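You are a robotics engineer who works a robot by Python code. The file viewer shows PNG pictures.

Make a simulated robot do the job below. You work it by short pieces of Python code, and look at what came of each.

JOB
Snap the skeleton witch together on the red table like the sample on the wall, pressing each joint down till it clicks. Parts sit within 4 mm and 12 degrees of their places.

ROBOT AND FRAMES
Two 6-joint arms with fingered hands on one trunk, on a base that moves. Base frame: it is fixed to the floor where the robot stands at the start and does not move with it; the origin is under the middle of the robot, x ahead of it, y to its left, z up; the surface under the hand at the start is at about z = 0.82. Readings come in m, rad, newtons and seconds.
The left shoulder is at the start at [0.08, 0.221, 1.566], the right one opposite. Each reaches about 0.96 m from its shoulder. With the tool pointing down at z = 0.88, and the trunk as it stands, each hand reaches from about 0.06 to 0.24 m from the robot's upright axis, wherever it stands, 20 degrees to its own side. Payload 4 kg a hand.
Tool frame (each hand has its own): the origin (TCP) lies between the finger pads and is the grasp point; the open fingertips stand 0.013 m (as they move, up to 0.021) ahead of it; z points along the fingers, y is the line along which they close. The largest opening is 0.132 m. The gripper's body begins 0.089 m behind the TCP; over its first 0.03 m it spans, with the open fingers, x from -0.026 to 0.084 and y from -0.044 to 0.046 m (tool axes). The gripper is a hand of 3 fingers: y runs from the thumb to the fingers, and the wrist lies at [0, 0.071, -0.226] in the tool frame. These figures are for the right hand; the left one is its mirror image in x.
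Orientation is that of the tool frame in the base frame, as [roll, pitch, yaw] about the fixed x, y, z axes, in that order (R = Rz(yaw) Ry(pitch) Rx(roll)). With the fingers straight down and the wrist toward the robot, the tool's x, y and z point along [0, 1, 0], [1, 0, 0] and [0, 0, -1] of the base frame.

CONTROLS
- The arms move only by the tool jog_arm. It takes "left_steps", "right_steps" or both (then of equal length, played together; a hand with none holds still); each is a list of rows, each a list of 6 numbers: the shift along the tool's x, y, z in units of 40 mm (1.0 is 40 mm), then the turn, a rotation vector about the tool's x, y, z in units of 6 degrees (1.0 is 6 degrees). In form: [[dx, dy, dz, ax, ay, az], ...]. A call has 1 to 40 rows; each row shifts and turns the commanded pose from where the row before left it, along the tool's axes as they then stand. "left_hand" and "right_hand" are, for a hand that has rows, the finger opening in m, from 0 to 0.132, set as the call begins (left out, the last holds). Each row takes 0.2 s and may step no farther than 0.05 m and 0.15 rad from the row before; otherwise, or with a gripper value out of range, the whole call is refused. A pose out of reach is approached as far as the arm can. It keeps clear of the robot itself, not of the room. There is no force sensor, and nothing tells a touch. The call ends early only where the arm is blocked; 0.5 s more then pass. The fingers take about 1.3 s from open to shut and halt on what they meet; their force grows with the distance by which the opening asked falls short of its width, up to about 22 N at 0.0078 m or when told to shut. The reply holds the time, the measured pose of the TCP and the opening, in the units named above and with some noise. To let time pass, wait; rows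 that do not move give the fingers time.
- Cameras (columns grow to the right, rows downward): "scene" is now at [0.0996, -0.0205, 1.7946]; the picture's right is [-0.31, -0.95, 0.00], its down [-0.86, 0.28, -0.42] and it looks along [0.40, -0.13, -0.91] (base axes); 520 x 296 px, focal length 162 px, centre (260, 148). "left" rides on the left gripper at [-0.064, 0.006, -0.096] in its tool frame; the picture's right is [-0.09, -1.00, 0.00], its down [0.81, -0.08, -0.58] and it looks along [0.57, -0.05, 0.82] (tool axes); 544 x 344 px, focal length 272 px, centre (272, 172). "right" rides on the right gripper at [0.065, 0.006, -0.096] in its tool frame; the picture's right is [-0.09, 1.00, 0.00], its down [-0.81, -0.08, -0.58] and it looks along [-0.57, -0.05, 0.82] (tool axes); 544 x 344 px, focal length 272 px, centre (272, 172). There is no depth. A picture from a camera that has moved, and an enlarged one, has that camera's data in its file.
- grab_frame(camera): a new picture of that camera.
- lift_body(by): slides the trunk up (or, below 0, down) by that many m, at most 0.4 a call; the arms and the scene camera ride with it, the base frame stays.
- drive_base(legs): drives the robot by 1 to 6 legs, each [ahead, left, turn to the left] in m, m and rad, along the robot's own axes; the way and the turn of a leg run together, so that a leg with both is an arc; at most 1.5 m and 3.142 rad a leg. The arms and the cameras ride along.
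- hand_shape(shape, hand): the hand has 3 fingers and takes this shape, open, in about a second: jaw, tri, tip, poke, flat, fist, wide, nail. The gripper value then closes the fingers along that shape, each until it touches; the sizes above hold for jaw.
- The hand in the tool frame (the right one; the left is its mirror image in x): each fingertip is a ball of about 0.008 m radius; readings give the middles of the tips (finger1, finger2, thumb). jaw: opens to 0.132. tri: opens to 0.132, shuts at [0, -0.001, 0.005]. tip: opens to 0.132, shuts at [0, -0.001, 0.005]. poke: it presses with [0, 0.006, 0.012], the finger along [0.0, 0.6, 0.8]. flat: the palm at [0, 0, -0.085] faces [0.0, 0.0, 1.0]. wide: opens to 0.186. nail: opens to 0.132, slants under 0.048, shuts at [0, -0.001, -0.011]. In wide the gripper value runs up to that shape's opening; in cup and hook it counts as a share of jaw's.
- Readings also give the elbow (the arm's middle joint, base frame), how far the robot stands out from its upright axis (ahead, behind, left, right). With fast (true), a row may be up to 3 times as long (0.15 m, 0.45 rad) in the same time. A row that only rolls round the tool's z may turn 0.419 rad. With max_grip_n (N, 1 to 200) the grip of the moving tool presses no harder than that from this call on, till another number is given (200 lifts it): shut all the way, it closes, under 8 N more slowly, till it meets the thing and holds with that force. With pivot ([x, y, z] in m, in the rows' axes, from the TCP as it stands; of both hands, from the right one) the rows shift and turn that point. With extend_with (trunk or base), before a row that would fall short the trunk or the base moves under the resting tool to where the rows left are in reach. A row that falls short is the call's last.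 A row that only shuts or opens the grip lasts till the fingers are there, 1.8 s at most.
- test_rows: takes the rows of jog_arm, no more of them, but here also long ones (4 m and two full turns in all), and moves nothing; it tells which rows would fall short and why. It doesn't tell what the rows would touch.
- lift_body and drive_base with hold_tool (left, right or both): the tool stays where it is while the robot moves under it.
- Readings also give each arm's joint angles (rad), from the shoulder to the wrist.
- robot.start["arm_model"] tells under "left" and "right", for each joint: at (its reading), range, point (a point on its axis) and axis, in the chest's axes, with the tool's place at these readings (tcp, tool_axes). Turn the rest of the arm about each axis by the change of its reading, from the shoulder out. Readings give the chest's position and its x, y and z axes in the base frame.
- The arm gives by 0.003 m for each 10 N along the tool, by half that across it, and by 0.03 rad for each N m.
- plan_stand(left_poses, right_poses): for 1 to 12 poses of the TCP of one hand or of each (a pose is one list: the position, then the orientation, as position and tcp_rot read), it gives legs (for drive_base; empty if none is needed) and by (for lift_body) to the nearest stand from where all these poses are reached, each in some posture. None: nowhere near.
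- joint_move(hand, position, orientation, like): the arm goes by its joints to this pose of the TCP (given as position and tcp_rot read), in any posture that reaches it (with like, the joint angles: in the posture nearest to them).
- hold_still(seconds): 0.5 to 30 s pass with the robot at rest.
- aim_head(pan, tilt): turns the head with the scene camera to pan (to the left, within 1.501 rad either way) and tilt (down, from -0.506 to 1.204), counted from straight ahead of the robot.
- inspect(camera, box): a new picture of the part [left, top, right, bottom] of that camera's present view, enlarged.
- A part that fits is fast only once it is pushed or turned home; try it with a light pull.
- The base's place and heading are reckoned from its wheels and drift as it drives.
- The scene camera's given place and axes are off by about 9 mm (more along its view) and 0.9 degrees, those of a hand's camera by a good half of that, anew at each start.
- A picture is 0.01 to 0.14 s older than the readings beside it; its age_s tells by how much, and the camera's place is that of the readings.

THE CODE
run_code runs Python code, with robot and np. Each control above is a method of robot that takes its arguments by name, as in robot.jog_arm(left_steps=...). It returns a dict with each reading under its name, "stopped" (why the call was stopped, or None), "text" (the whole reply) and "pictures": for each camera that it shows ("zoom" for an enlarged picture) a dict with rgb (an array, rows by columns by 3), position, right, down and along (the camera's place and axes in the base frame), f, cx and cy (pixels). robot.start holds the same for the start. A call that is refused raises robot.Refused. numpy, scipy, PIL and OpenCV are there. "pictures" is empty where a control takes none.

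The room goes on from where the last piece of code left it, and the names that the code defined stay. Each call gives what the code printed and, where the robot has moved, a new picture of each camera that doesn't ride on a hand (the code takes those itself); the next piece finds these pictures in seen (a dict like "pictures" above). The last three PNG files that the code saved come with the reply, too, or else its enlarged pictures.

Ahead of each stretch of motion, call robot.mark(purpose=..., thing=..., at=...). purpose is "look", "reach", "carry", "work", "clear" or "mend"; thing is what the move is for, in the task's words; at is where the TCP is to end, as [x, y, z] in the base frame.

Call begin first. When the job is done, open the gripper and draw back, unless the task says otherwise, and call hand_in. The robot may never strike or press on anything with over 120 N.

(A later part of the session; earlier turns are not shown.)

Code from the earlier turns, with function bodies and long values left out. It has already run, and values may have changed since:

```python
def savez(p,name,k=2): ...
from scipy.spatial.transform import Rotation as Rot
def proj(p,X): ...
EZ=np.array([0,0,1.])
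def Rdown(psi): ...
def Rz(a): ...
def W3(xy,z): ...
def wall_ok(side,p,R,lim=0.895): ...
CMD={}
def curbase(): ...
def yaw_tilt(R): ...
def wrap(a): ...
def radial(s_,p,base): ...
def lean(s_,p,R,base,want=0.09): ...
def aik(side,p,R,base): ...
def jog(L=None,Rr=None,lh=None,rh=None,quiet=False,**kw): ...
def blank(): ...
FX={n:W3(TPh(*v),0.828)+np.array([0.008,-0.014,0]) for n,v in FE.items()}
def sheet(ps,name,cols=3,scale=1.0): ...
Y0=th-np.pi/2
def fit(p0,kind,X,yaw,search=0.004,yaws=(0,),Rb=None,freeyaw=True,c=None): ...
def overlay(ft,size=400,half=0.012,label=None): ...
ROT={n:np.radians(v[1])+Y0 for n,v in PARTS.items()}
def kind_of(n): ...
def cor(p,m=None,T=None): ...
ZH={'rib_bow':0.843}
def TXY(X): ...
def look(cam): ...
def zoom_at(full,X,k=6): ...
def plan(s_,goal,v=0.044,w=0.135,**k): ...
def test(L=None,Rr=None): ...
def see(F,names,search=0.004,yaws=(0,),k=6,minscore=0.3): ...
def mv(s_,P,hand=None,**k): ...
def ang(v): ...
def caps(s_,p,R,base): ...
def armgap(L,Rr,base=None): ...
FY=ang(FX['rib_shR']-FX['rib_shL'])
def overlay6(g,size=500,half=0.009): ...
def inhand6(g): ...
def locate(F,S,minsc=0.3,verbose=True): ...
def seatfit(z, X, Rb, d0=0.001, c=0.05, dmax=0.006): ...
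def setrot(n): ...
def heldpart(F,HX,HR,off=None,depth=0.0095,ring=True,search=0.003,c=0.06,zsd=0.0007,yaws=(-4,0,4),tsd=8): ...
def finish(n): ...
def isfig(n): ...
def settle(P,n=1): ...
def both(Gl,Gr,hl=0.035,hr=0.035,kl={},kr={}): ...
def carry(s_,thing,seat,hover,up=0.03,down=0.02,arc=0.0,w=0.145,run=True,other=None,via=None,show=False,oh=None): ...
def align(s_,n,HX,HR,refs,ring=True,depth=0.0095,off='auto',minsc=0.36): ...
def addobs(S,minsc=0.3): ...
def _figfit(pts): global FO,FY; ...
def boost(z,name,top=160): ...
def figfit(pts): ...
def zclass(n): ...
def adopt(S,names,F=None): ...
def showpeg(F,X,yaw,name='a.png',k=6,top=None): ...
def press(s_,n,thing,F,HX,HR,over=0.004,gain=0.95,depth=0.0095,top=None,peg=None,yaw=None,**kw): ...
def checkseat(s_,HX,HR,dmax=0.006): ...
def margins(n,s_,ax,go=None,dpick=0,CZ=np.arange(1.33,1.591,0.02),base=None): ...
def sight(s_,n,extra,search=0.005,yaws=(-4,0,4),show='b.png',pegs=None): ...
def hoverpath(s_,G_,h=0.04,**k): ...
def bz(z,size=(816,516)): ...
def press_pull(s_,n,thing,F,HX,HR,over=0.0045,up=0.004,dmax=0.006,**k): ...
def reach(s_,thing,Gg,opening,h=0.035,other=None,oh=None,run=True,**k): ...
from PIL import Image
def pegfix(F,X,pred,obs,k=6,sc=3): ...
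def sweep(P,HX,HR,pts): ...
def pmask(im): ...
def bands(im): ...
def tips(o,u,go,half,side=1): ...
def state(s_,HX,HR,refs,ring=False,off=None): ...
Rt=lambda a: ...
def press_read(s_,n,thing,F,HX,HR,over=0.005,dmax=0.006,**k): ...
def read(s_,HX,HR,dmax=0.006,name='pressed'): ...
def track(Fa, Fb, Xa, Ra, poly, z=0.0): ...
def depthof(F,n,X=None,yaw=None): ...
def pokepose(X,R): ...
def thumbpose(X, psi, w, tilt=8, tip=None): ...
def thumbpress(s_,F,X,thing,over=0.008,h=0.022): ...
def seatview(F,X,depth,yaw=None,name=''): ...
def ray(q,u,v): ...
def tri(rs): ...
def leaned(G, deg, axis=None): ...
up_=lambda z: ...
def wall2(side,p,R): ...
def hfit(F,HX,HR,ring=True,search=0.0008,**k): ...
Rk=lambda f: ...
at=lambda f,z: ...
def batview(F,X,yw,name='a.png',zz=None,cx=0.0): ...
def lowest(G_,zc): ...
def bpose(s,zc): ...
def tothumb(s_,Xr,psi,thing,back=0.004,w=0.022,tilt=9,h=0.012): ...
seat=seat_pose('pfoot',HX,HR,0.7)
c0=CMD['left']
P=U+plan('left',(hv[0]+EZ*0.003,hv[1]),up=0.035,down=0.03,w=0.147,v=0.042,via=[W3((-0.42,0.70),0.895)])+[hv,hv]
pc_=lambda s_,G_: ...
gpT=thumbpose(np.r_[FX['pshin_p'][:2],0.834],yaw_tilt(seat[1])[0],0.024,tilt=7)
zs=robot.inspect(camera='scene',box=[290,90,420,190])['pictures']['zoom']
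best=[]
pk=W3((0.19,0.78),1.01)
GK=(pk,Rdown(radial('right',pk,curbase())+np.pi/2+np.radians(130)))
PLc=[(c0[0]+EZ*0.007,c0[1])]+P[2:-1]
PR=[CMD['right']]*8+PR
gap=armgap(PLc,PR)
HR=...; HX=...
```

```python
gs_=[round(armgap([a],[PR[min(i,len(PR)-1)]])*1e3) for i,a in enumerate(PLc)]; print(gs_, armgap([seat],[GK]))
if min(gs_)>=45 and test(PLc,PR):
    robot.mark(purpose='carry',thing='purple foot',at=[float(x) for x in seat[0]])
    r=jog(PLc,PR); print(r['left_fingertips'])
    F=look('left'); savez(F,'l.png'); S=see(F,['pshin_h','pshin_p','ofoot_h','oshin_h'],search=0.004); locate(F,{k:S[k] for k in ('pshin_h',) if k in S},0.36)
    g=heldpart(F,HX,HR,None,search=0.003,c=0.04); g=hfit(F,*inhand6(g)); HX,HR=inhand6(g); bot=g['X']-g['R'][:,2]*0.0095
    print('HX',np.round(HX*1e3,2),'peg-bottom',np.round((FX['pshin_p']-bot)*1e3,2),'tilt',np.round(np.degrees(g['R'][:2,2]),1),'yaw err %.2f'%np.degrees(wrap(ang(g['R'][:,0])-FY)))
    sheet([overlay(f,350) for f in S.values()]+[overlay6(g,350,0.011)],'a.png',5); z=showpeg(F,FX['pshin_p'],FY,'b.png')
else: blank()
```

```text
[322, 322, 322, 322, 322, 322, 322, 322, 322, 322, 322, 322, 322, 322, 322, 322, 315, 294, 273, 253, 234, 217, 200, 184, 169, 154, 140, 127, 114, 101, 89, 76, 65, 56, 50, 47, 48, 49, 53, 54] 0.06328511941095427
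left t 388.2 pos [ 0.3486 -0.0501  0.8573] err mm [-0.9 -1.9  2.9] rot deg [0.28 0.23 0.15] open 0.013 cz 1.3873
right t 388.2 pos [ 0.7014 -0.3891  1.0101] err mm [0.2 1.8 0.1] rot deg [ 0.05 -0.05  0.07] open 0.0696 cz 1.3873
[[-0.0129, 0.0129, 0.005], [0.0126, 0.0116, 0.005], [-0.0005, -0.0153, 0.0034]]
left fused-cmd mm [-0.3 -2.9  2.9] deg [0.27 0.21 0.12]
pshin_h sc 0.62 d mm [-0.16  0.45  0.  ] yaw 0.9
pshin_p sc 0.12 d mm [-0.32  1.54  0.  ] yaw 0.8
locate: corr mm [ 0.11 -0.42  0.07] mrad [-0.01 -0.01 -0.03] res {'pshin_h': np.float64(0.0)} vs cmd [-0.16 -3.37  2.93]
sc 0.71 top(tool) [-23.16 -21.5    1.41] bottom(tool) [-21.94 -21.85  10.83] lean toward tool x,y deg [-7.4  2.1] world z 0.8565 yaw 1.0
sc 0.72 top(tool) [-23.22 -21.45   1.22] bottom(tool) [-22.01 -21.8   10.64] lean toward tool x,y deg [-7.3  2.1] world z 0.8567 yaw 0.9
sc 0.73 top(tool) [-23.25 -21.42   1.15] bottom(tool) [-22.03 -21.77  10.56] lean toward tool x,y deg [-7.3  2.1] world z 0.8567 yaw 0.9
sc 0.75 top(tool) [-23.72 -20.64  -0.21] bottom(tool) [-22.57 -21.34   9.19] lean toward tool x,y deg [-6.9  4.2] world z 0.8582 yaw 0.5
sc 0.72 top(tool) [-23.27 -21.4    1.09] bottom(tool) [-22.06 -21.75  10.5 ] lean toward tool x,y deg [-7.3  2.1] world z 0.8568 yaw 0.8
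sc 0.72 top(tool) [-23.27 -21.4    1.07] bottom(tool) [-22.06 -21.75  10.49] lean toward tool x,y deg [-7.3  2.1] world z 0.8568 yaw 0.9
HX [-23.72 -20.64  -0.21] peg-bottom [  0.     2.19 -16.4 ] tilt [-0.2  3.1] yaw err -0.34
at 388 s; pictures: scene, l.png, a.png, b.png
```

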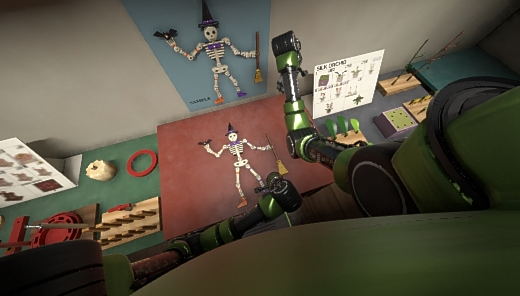

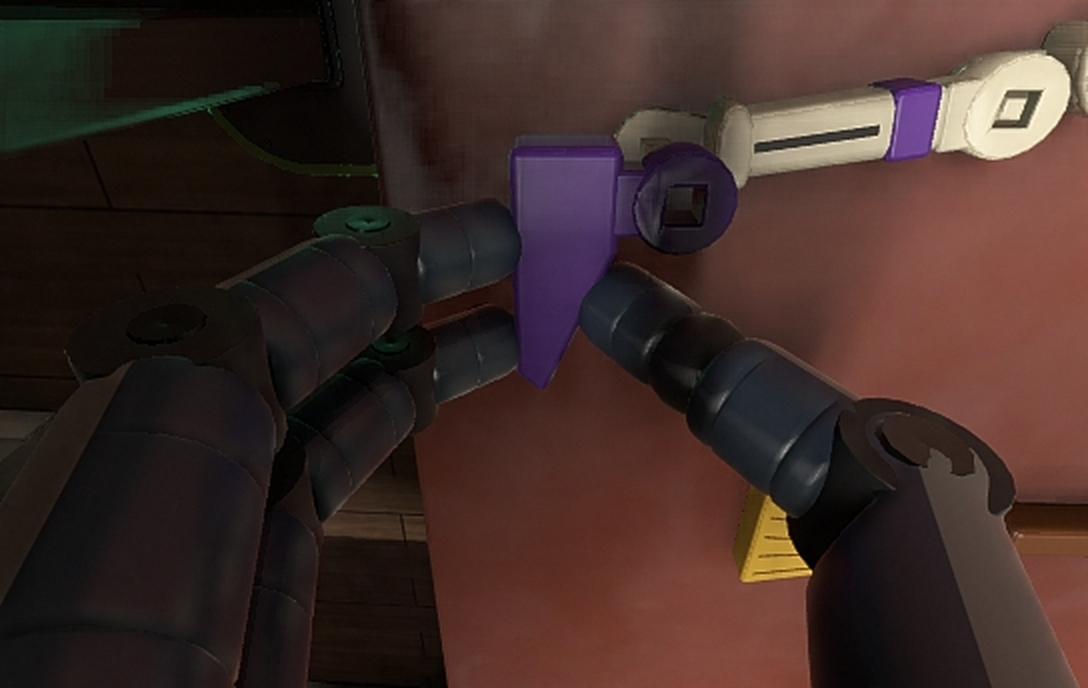

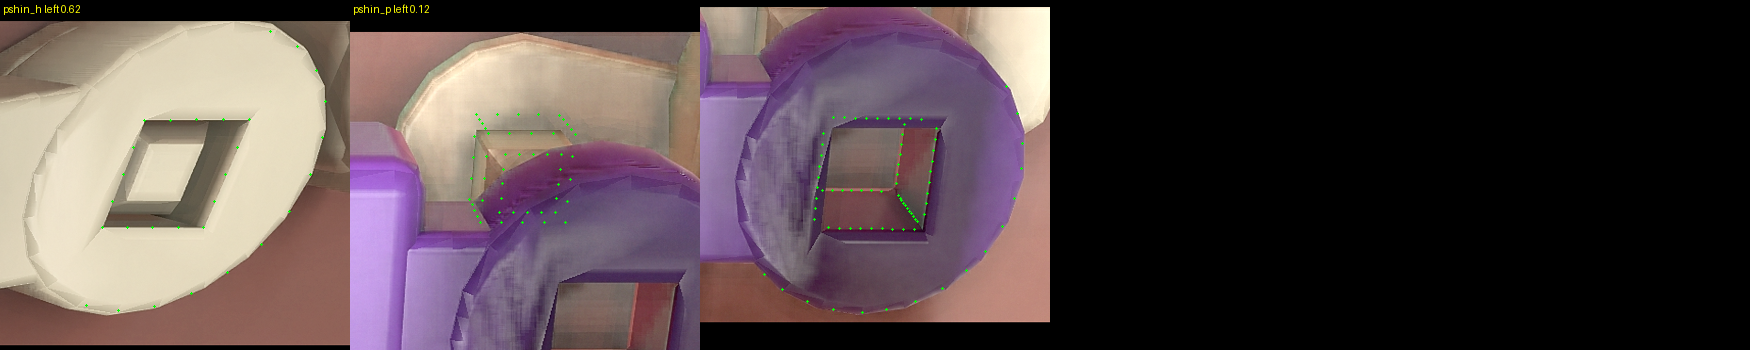

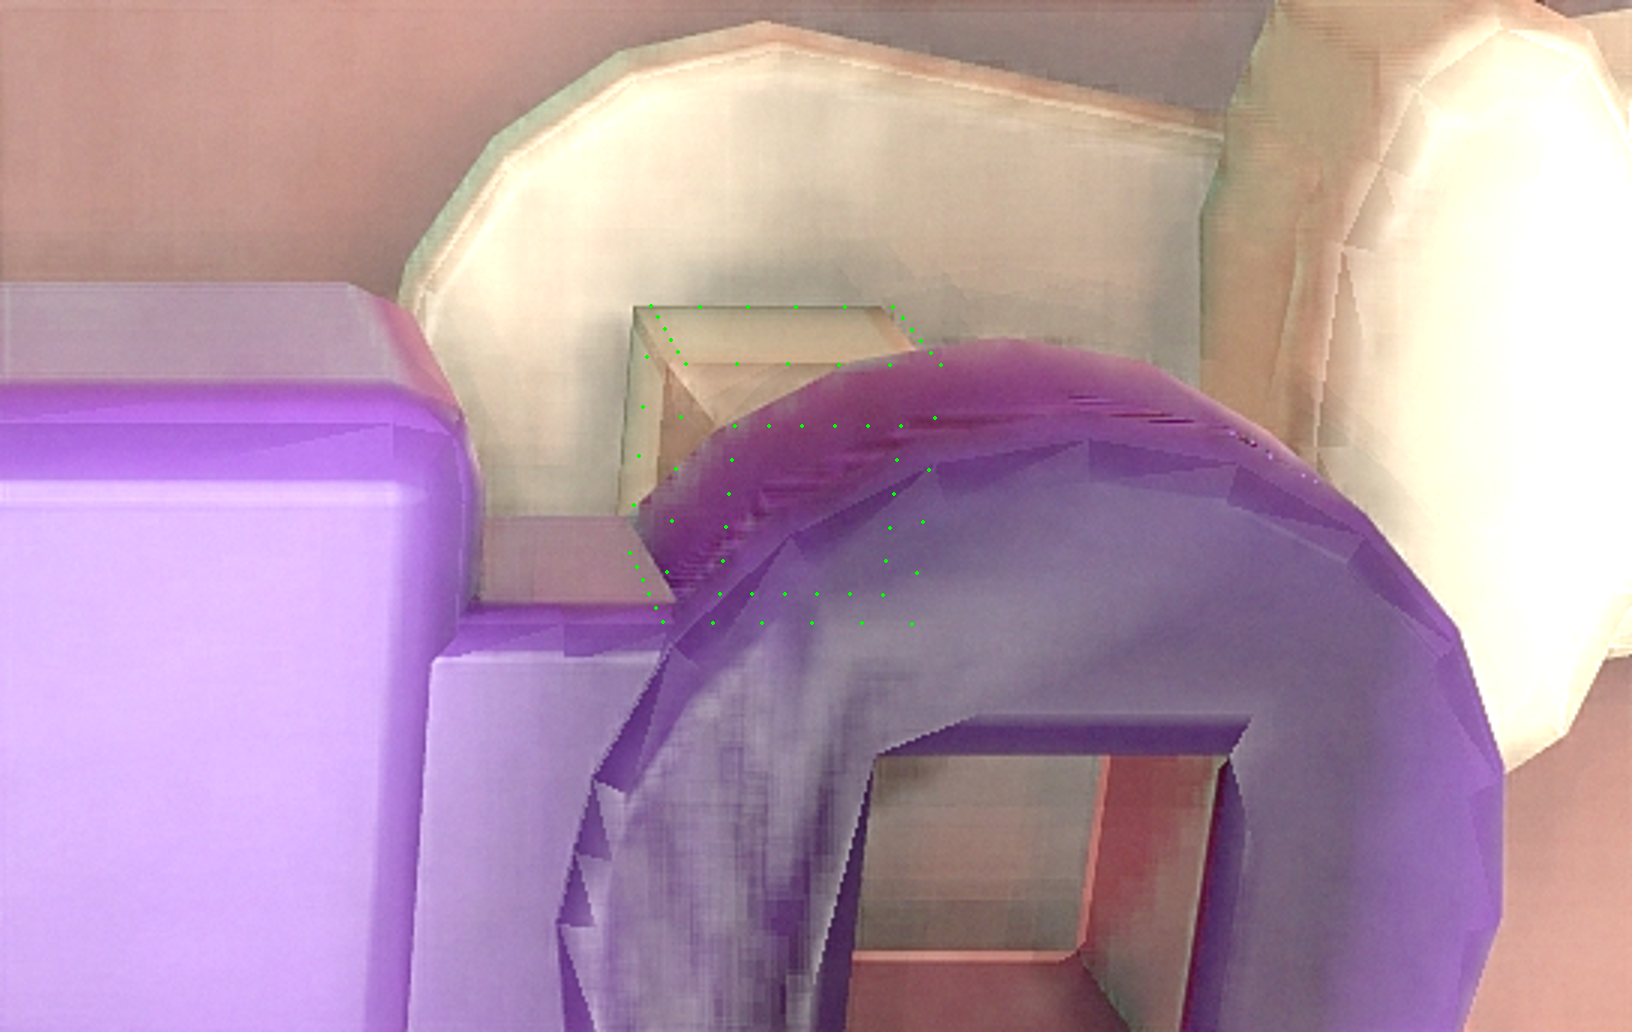

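```python
H0=np.array([-22.75,-21.8,2.6])*1e-3; R0h=HR@Rot.from_rotvec([0,0,0]).as_matrix()
g=heldpart(F,H0,inhand6(heldpart(F,np.array([-23.16,-21.5,1.41])*1e-3,HR,None,search=0.0003,c=0.04))[1],None,search=0.0003,c=0.04,zsd=0.0002)
HX,HR=inhand6(g); bot=g['X']-g['R'][:,2]*0.0095
Xp=pegfix(F,FX['pshin_p'],(772,306),(758,307))
print('HX',np.round(HX*1e3,2),'peg-bottom',np.round((Xp-bot)*1e3,2),'tilt',np.round(np.degrees(g['R'][:2,2]),1))
sheet([overlay6(g,600,0.011)],'a.png',1)
```

```text
sc 0.76 top(tool) [-23.73 -20.62  -0.25] bottom(tool) [-22.59 -21.33   9.15] lean toward tool x,y deg [-6.9  4.3] world z 0.8582 yaw 0.5
sc 0.69 top(tool) [-22.61 -21.83   2.56] bottom(tool) [-21.53 -22.24  11.99] lean toward tool x,y deg [-6.5  2.5] world z 0.8553 yaw 0.4
peg shift mm [-0.31  0.06  0.  ] (344, 544, 3)
HX [-22.61 -21.83   2.56] peg-bottom [ -0.73   3.29 -13.49] tilt [1.3 2.1]
at 388 s; pictures: a.png
```

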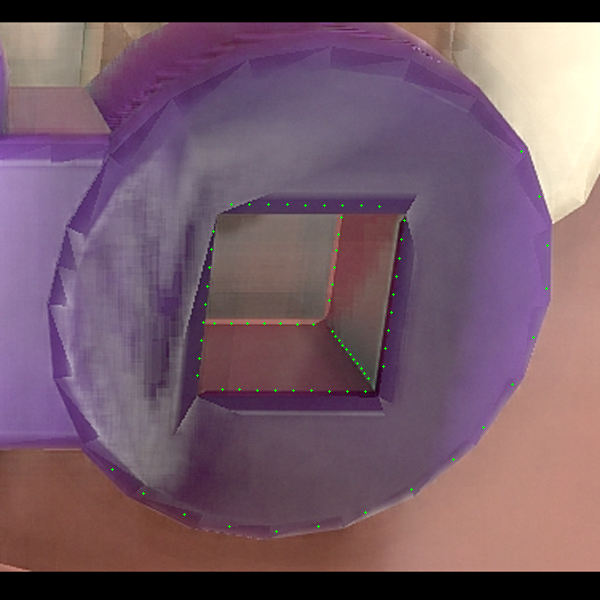

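```python
FX['pshin_p']=Xp; c=CMD['left']; d=(Xp-bot)*[1,1,0]*0.8
r=mv('left',[(c[0]+d*0.8-EZ*0.004,c[1]),(c[0]+d-EZ*0.009,c[1])])
F=look('left'); savez(F,'l.png'); S=see(F,['pshin_h'],search=0.004); locate(F,S,0.36)
p,R=F['T']; bot=p+R@(HX-HR[:,2]*0.0095); print('peg-bottom',np.round((Xp-bot)*1e3,2))
z=showpeg(F,Xp,FY,'b.png')
```

```text
left t 389.6 pos [ 0.3475 -0.05    0.8469] err mm [-1.4 -4.4  1.5] rot deg [0.28 0.23 0.15] open 0.013 cz 1.3873
left fused-cmd mm [-0.8 -3.5  2. ] deg [0.31 0.21 0.13]
pshin_h sc 0.55 d mm [-0.14 -0.43  0.  ] yaw 0.9
locate: corr mm [ 0.15  0.42 -0.02] mrad [0.   0.   0.02] res {'pshin_h': np.float64(0.0)} vs cmd [-0.62 -3.1   1.95]
peg-bottom [ 0.32  0.37 -3.53]
at 390 s; pictures: scene, l.png, b.png
```

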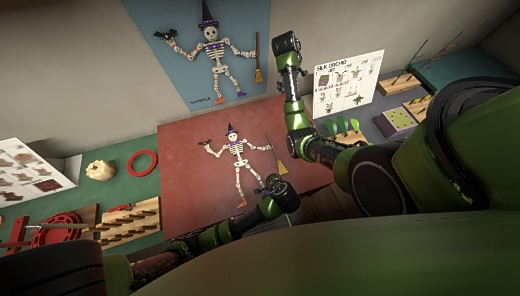

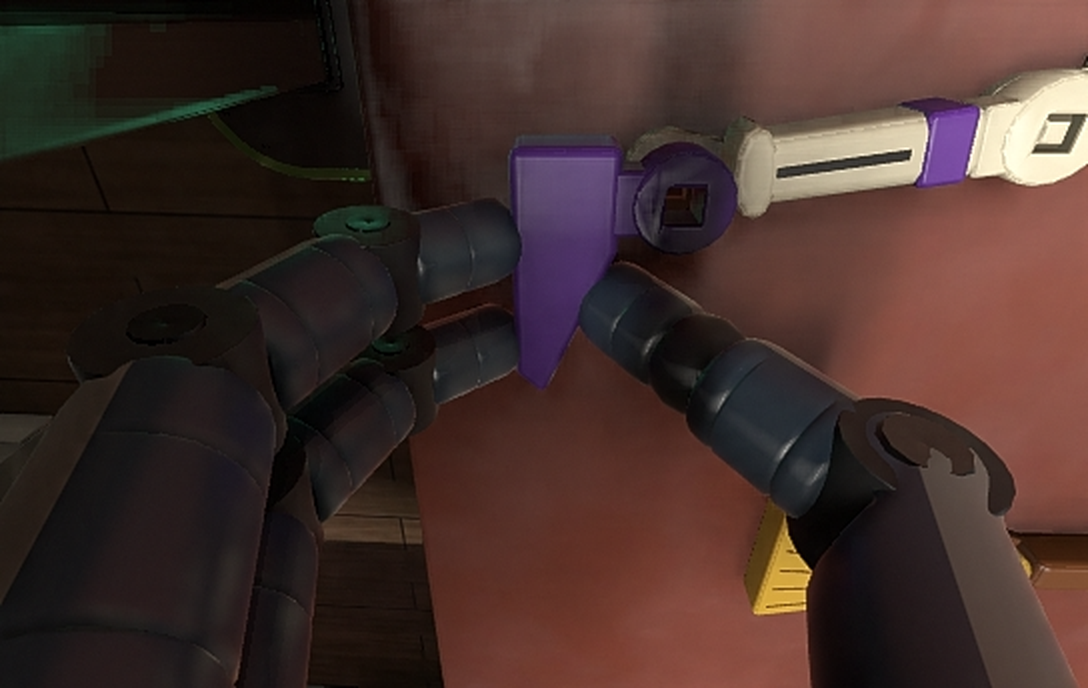

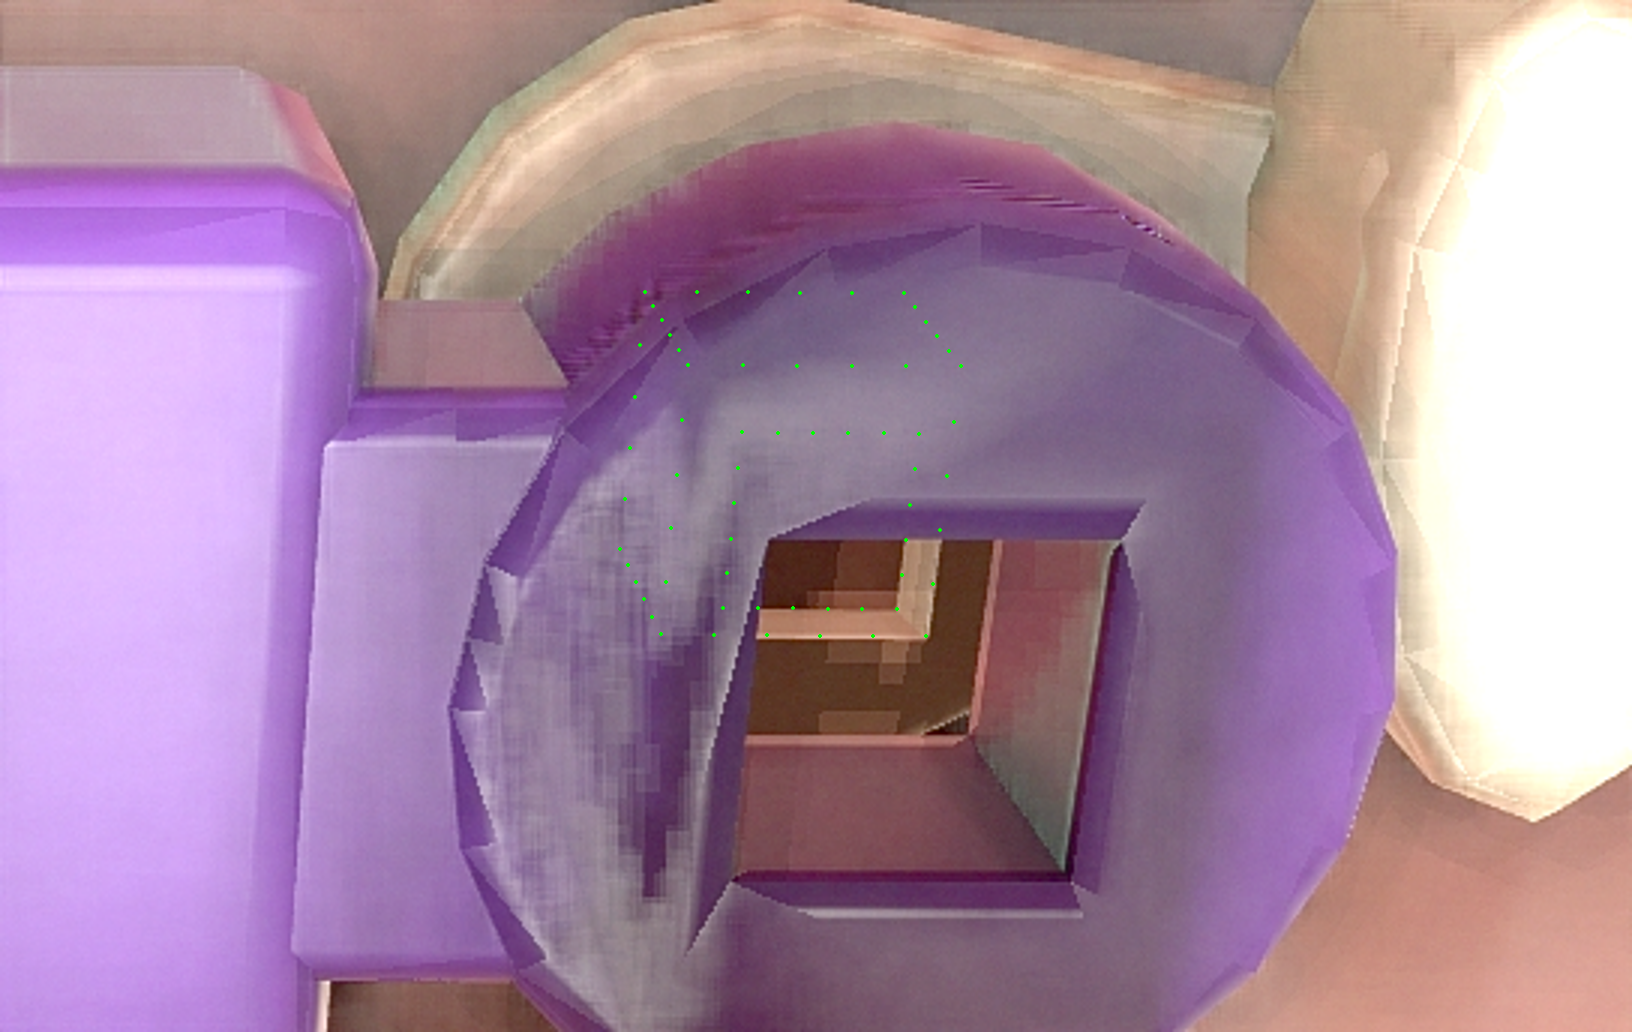

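```python
F1,z1,x=press_read('left','pfoot','purple foot',F,HX,HR,over=0.004,peg=Xp)
```

```text
to seat mm 11.88 gap 3.53 shift [ 0.3   0.35 -0.  ] yaw 0.0
left t 390.9 pos [ 0.3483 -0.049   0.8354] err mm [-0.9 -3.8  5.9] rot deg [0.12 0.11 0.09] open 0.0134 cz 1.3875
left fused-cmd mm [-0.5 -3.2  5.8] deg [0.13 0.08 0.09]
seat: peg top 1.47 mm under the rim, side -0.15 mm, sc 0.47, hole sc 0.65
TCP z 0.8354 [[-0.0129, 0.0129, 0.005], [0.0126, 0.0116, 0.005], [0.0005, -0.0139, 0.0032]]
at 391 s; pictures: scene, a.png
```

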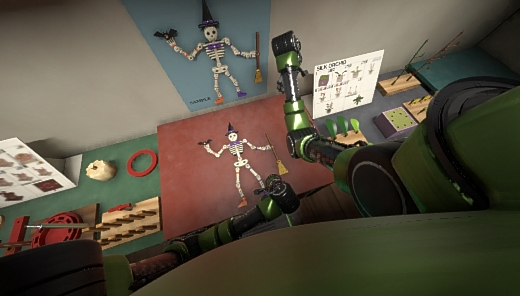

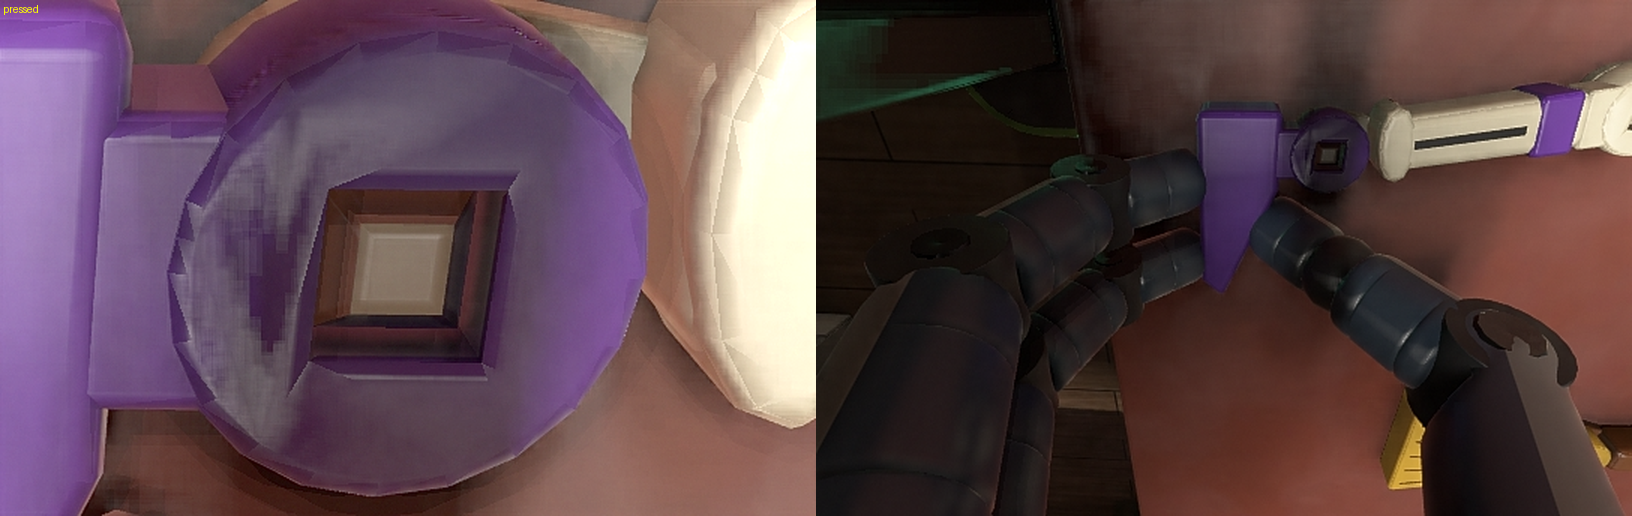

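```python
Xr=np.r_[Xp[:2],0.834]; psi=yaw_tilt(CMD['left'][1])[0]
gp=thumbpose(Xr,psi,0.024,tilt=7); print('gap',armgap([gp],None))
tothumb('left',Xr,psi,'purple foot',back=0.004,w=0.024,tilt=7,h=0.010)
F=look('left'); savez(F,'l.png'); S=see(F,['pshin_h'],search=0.004); locate(F,S,0.36)
z=zoom_at(F,Xr); z['name']='foot'; sheet([bz(z)],'a.png',1)
```

```text
gap 0.07224505646362
margin 0.3765970253330815 [ 9.1 17.2 27.9]
left t 392.6 pos [ 0.3583 -0.0316  0.8593] err mm [-0.  -3.6  1.9] rot deg [0.04 0.44 0.21] open 0.0233 cz 1.3873
[[-0.0121, 0.019, 0.0046], [0.012, 0.0197, 0.0055], [0.0004, -0.0211, 0.0042]]
left fused-cmd mm [ 0.2 -3.5  2.4] deg [-0.    0.47  0.28]
pshin_h sc 0.60 d mm [ 1.02 -0.56  0.  ] yaw 0.7
locate: corr mm [-0.88  0.42 -0.24] mrad [0.01 0.05 0.02] res {'pshin_h': np.float64(0.1)} vs cmd [-0.69 -3.08  2.12]
at 393 s; pictures: scene, l.png, a.png
```

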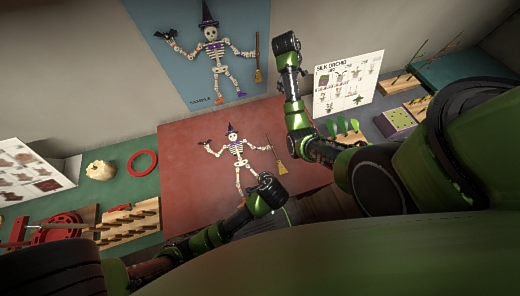

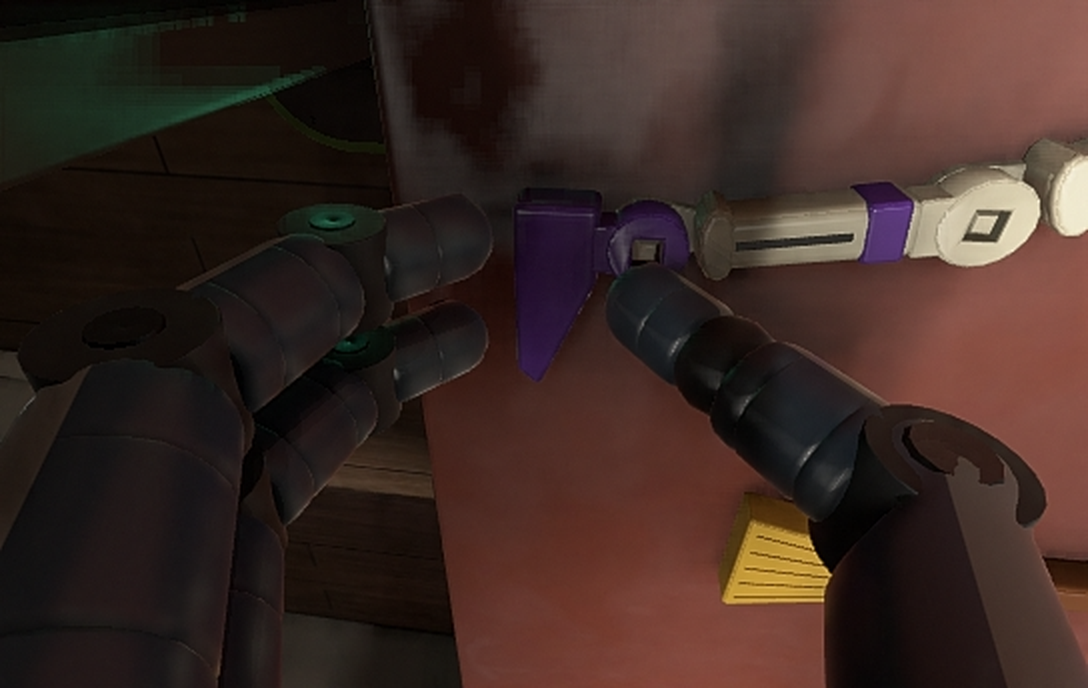

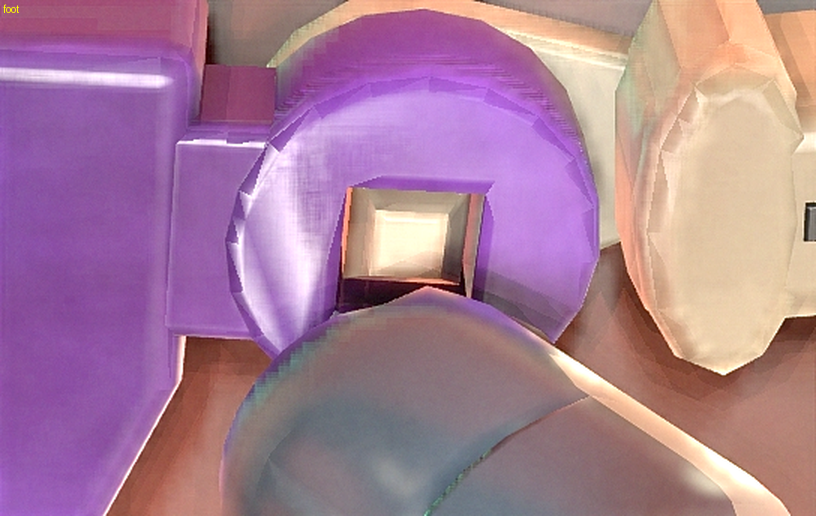

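```python
Fp=thumbpress('left',F,Xr,'purple foot',over=0.008,h=0.028)
F=look('left'); savez(F,'l.png'); Xh=np.r_[Xp[:2],ZH['ring']]
z1,x=depthof(F,'pfoot_h',X=Xh); z2,x2=depthof(F,'pshin_h')
sheet([seatview(F,Xh,0.001,name='pfoot'),seatview(F,FX['pshin_h'],0.001,name='pshin')],'a.png',2)
```

```text
shift [-0.   3.7 -0. ] gap 10.6
left t 394.3 pos [ 0.3597 -0.0285  0.8489] err mm [ 1.4 -4.2 10.1] rot deg [-0.73 -0.5   0.45] open 0.0243 cz 1.3871
[[-0.0121, 0.019, 0.0046], [0.012, 0.0197, 0.0055], [-0.0003, -0.0174, 0.0028]]
left fused-cmd mm [ 1.5 -4.6 10.8] deg [-0.68 -0.49  0.44]
left t 395.4 pos [ 0.3568 -0.0251  0.8752] err mm [-1.5 -0.8  0.4] rot deg [-0.07  0.3   0.27] open 0.0247 cz 1.3894
left fused-cmd mm [-1.3 -0.8  1. ] deg [-0.05  0.31  0.28]
pfoot_h seat: peg top 0.93 mm under the rim, side -0.51 mm, sc 0.48, hole sc 0.50
pshin_h seat: peg top 1.16 mm under the rim, side 0.01 mm, sc 0.48, hole sc 0.79
at 395 s; pictures: scene, l.png, a.png
```

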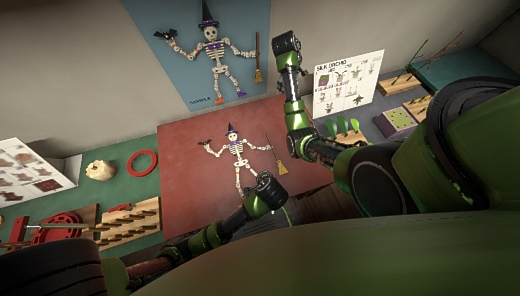

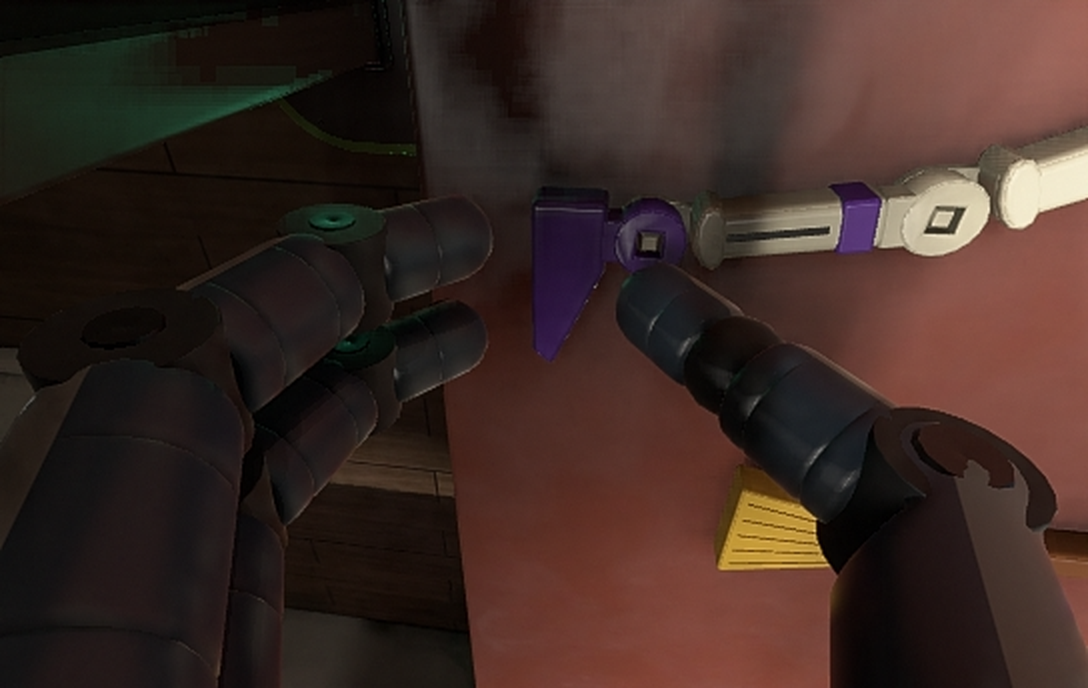

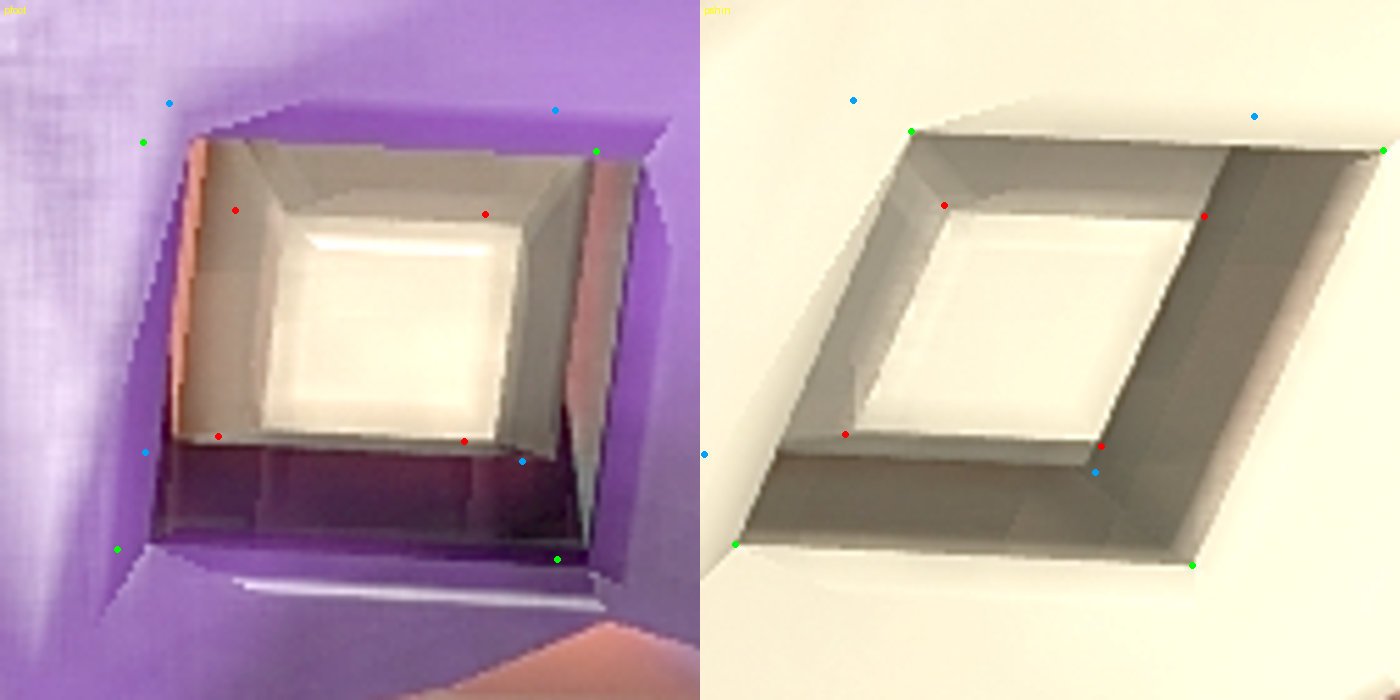

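```python
FX['pfoot_h']=Xh.copy(); ROT['pfoot']=FY; finish('pfoot')
for xy,zz,ph in (((-0.33,0.47),0.95,-120),((-0.36,0.50),0.95,-125),((-0.36,0.50),0.97,-135)):
    pk=W3(xy,zz); G_=(pk,Rdown(radial('left',pk,curbase())+np.pi/2+np.radians(ph))); print(xy,zz,ph,'m %.2f'%aik('left',*G_,curbase())[1],'yaw',np.degrees(wrap(yaw_tilt(G_[1])[0]-Y0))); pc_('left',G_)
pk=W3((-0.35,0.50),0.95); G_=(pk,Rdown(radial('left',pk,curbase())+np.pi/2+np.radians(-135)))
P=settle(plan('left',G_,up=0.03,w=0.13))
print(np.round([np.r_[TXY(p)*1e3,p[2]*1e3,np.degrees(np.linalg.norm(yaw_tilt(R)[1]))] for p,R in P]).astype(int).tolist(),armgap(P,None),test(P,None))
blank()
```

```text
figure at [-139.   650.2] yaw 0.86 {'rib_shL': [0.0, 0.0], 'rib_neck': [0.0, 0.0]}
(-0.33, 0.47) 0.95 -120 m 0.11 yaw 49.91720754231971
left [([-375.0, 218.0, 1389.0], [-409.0, 147.0, 1021.0], 0.06), ([-409.0, 147.0, 1021.0], [-276.0, 424.0, 1176.0], 0.06), ([-276.0, 424.0, 1176.0], [-334.0, 473.0, 1075.0], 0.05), ([-299.0, 444.0, 1010.0], [-315.0, 457.0, 950.0], 0.03), ([-364.0, 499.0, 1010.0], [-345.0, 483.0, 950.0], 0.02), ([-334.0, 473.0, 1075.0], [-369.0, 414.0, 1050.0], 0.022)]
(-0.36, 0.5) 0.95 -125 m 0.16 yaw 52.00277433132571
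left [([-375.0, 218.0, 1389.0], [-391.0, 164.0, 1017.0], 0.06), ([-391.0, 164.0, 1017.0], [-304.0, 456.0, 1176.0], 0.06), ([-304.0, 456.0, 1176.0], [-364.0, 503.0, 1075.0], 0.05), ([-328.0, 475.0, 1010.0], [-344.0, 488.0, 950.0], 0.03), ([-395.0, 528.0, 1010.0], [-376.0, 512.0, 950.0], 0.02), ([-364.0, 503.0, 1075.0], [-397.0, 443.0, 1050.0], 0.022)]
(-0.36, 0.5) 0.97 -135 m 0.09 yaw 42.002774331325746
left [([-375.0, 218.0, 1389.0], [-389.0, 164.0, 1017.0], 0.06), ([-389.0, 164.0, 1017.0], [-312.0, 447.0, 1196.0], 0.06), ([-312.0, 447.0, 1196.0], [-363.0, 504.0, 1095.0], 0.05), ([-333.0, 470.0, 1030.0], [-347.0, 485.0, 970.0], 0.03), ([-390.0, 533.0, 1030.0], [-373.0, 515.0, 970.0], 0.02), ([-363.0, 504.0, 1095.0], [-407.0, 450.0, 1070.0], 0.022)]
left rows 12 min margin 0.08 max dq 0.16 zmin 0.887 wall 0.350 qend [-0.29 -0.28  0.    2.43 -0.58 -1.7  -2.35]
[[-73, 352, 887, 7], [-78, 355, 895, 6], [-90, 362, 901, 5], [-109, 372, 907, 4], [-137, 386, 914, 2], [-171, 405, 920, 1], [-206, 423, 926, 1], [-240, 442, 932, 1], [-275, 460, 938, 1], [-310, 479, 943, 0], [-336, 493, 948, 0], [-350, 500, 950, 0], [-350, 500, 950, 0]] 0.06014717097167574 True
at 395 s; pictures: scene, _.png
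```

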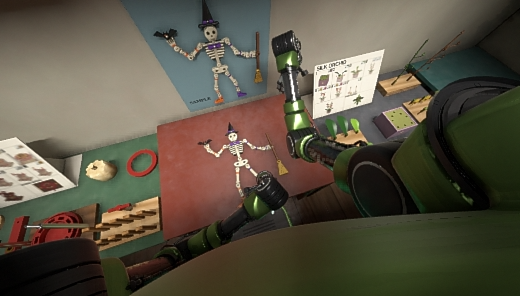

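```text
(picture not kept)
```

```python
pk=W3((-0.35,0.51),0.95); G_=(pk,Rdown(radial('left',pk,curbase())+np.pi/2+np.radians(-152))); print(aik('left',*G_,curbase())[1])
P=settle(plan('left',G_,up=0.03,w=0.13))
if test(P,None) and armgap(P,None)>0.05:
    robot.mark(purpose='clear',thing='skeleton witch',at=[float(x) for x in pk])
    r=jog(P,[CMD['right']]*len(P),lh=0.12,rh=0.12)
FLf=look('left'); FRf=look('right'); savez(FLf,'l.png'); savez(FRf,'b.png')
zs=robot.inspect(camera='scene',box=[175,110,315,215])['pictures']['zoom']; Image.fromarray(zs['rgb']).resize((1200,int(1200*zs['rgb'].shape[0]/zs['rgb'].shape[1])),Image.BICUBIC).save('a.png')
```

```text
0.11842881130963079
left rows 10 min margin 0.11 max dq 0.19 zmin 0.889 wall 0.340 qend [-0.22 -0.3   0.    2.45 -0.39 -1.55 -2.62]
left t 398.0 pos [0.5838 0.2003 0.9512] err mm [-1.  -1.2  1.2] rot deg [-0.21  0.24  0.02] open 0.119 cz 1.3895
right t 398.0 pos [ 0.7019 -0.3886  1.0121] err mm [0.7 2.3 2.1] rot deg [ 0.05 -0.05  0.07] open 0.1208 cz 1.3895
left fused-cmd mm [-0.2 -1.6  1.3] deg [-0.15  0.26  0.01]
right fused-cmd mm [0.3 1.8 1.1] deg [-0.01 -0.05  0.02]
at 398 s; pictures: scene, l.png, b.png, a.png
```

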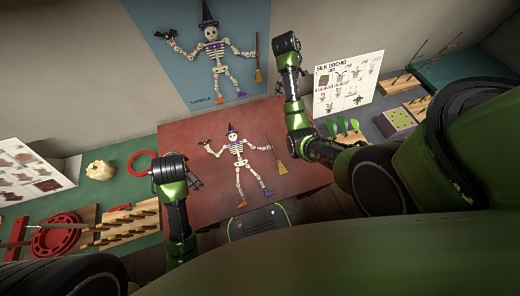

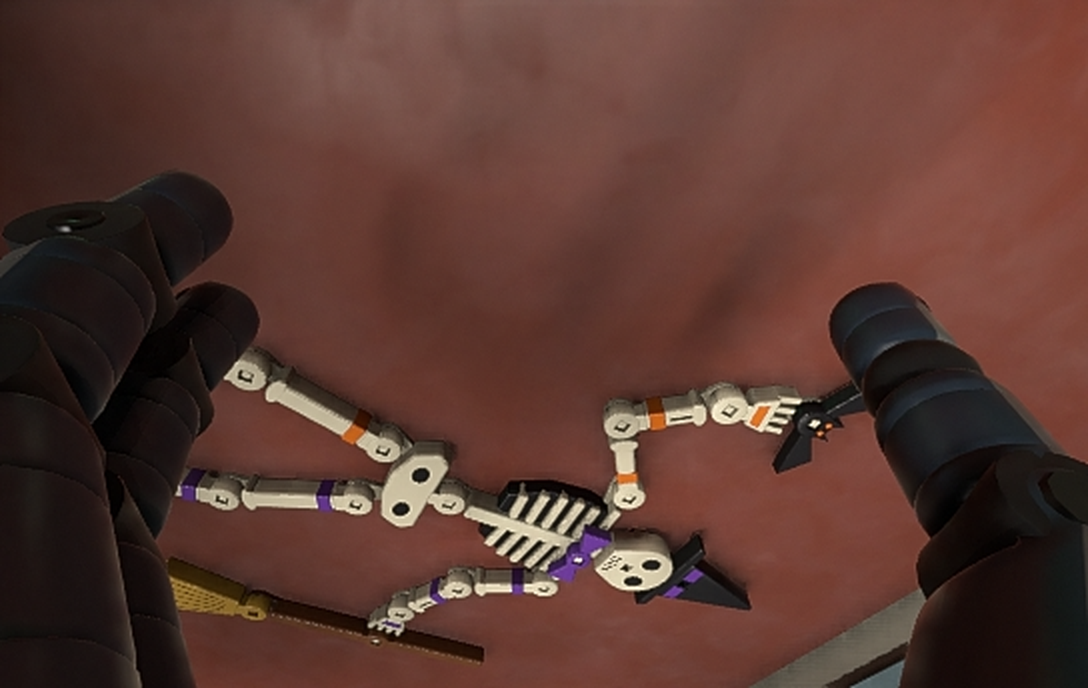

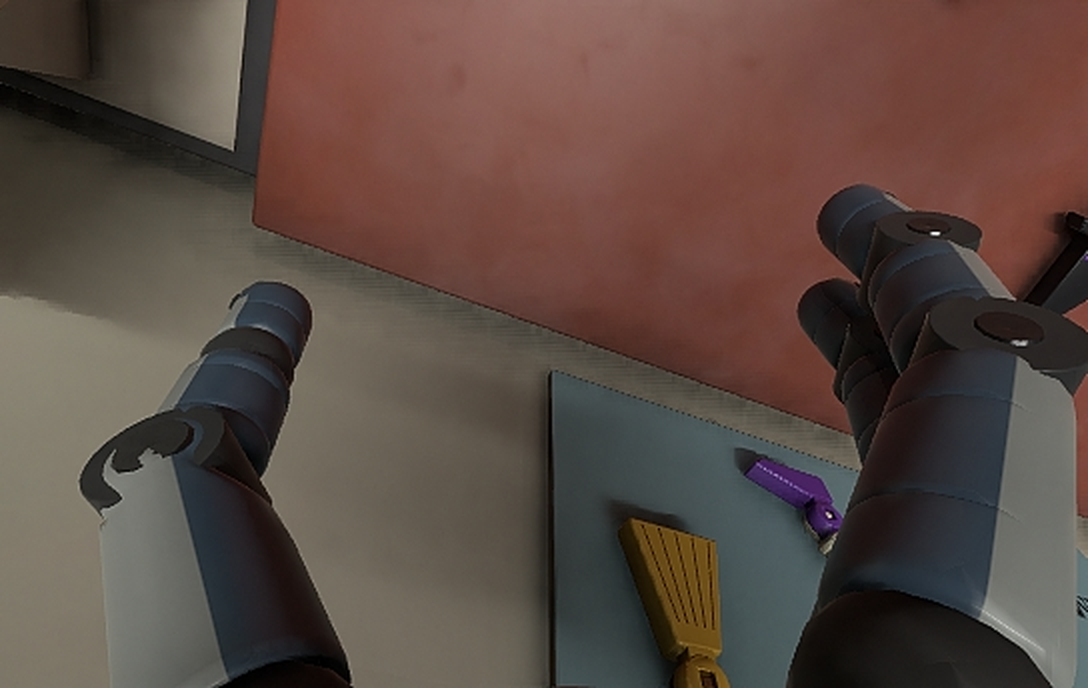

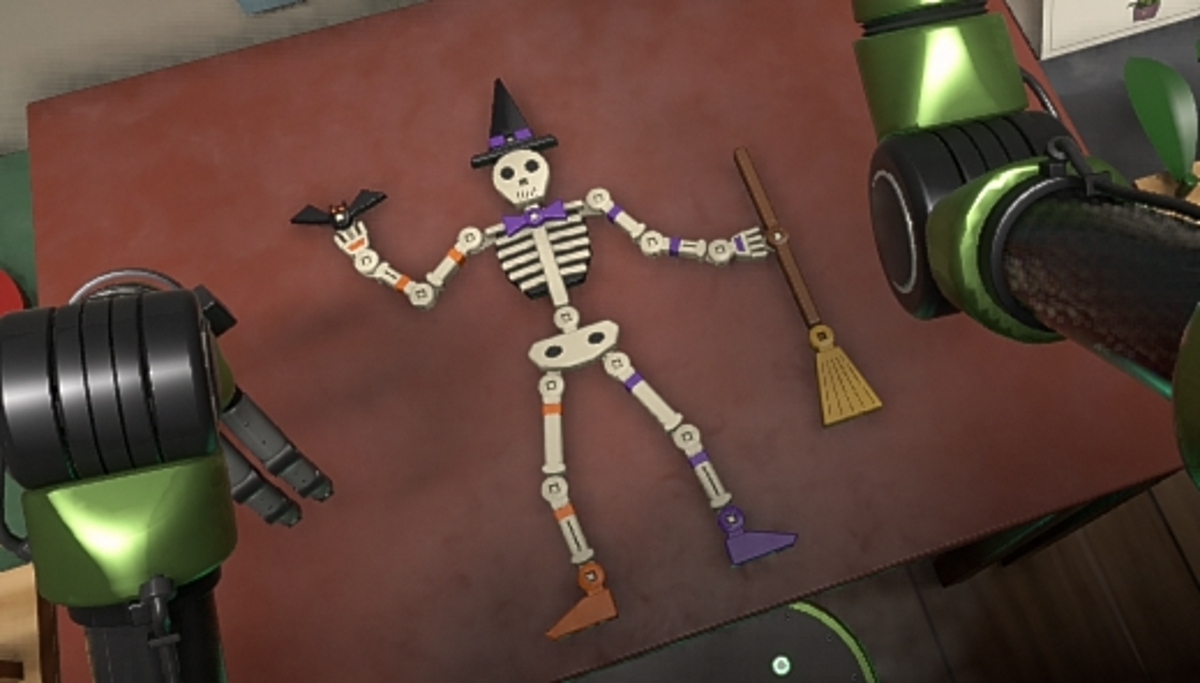

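```python
names=['oshin_h','othigh_h','pthigh_h','pshin_h','pelvis_h','bow_h','oupper_h','ofore_h','ohand_h','bat_h','pupper_h','pfore_h','phand_h','broom_h','brush_h','skull_h','hat_h']
vs=[]
for n in names:
    X=FX[n].copy()
    z=zoom_at(FLf,X)
    if z is None: print(n,'not in view'); continue
    f=fit(z,kind_of(n),X,FY,search=0.005)
    if n not in('skull_h','hat_h'):
        print(n,'d',np.round((f['X']-X)*1e3,1),end=' '); seatfit(z,f['X'],Rz(FY),dmax=0.004)
    q=cor(z); u,v=proj(q,f['X']); s=max(12,int(f['ppm']*0.012)); acc=np.mean([zoom_at(FLf,X)['rgb'].astype(float) for i in range(3)],0)
    im=Image.fromarray(acc.astype(np.uint8)).crop((int(u)-s,int(v)-s,int(u)+s,int(v)+s)); a=np.array(im).astype(float)
    vs.append(dict(rgb=np.array(Image.fromarray(np.clip(240*(a/np.percentile(a,97))**0.7,0,255).astype(np.uint8)).resize((290,290),Image.BICUBIC)),name=n))
sheet(vs,'a.png',6)
```

```text
oshin_h d [1.  1.2 0. ] seat: peg top 0.89 mm under the rim, side -0.04 mm, sc 0.45, hole sc 0.85
othigh_h d [0.3 0.2 0. ] seat: peg top 0.81 mm under the rim, side 0.04 mm, sc 0.45, hole sc 0.84
pthigh_h d [0.1 0.4 0. ] seat: peg top 0.82 mm under the rim, side 0.04 mm, sc 0.37, hole sc 0.78
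pshin_h d [-0.   0.7  0. ] seat: peg top 0.92 mm under the rim, side -0.02 mm, sc 0.33, hole sc 0.72
pelvis_h d [0.1 0.3 0. ] seat: peg top 0.76 mm under the rim, side 0.01 mm, sc 0.38, hole sc 0.81
bow_h d [ 0.2 -0.1  0. ] seat: peg top 1.02 mm under the rim, side -0.09 mm, sc 0.40, hole sc 0.76
oupper_h d [0.1 0.1 0. ] seat: peg top 0.86 mm under the rim, side 0.02 mm, sc 0.40, hole sc 0.80
ofore_h d [0.4 0.  0. ] seat: peg top 0.99 mm under the rim, side -0.05 mm, sc 0.51, hole sc 0.82
ohand_h d [ 0.6 -0.4  0. ] seat: peg top 0.85 mm under the rim, side -0.07 mm, sc 0.48, hole sc 0.80
bat_h d [ 0.4 -1.   0. ] seat: peg top 1.01 mm under the rim, side 0.02 mm, sc 0.49, hole sc 0.82
pupper_h d [-0.1  0.4  0. ] seat: peg top 0.92 mm under the rim, side -0.07 mm, sc 0.30, hole sc 0.68
pfore_h d [0.3 0.  0. ] seat: peg top 0.85 mm under the rim, side -0.02 mm, sc 0.31, hole sc 0.69
phand_h d [0.2 0.3 0. ] seat: peg top 0.93 mm under the rim, side -0.10 mm, sc 0.26, hole sc 0.67
broom_h d [ 0.1 -0.5  0. ] seat: peg top 1.13 mm under the rim, side -0.20 mm, sc 0.30, hole sc 0.76
brush_h d [ 0.2 -0.4  0. ] seat: peg top 0.66 mm under the rim, side -0.08 mm, sc 0.26, hole sc 0.83
at 398 s; pictures: a.png
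```

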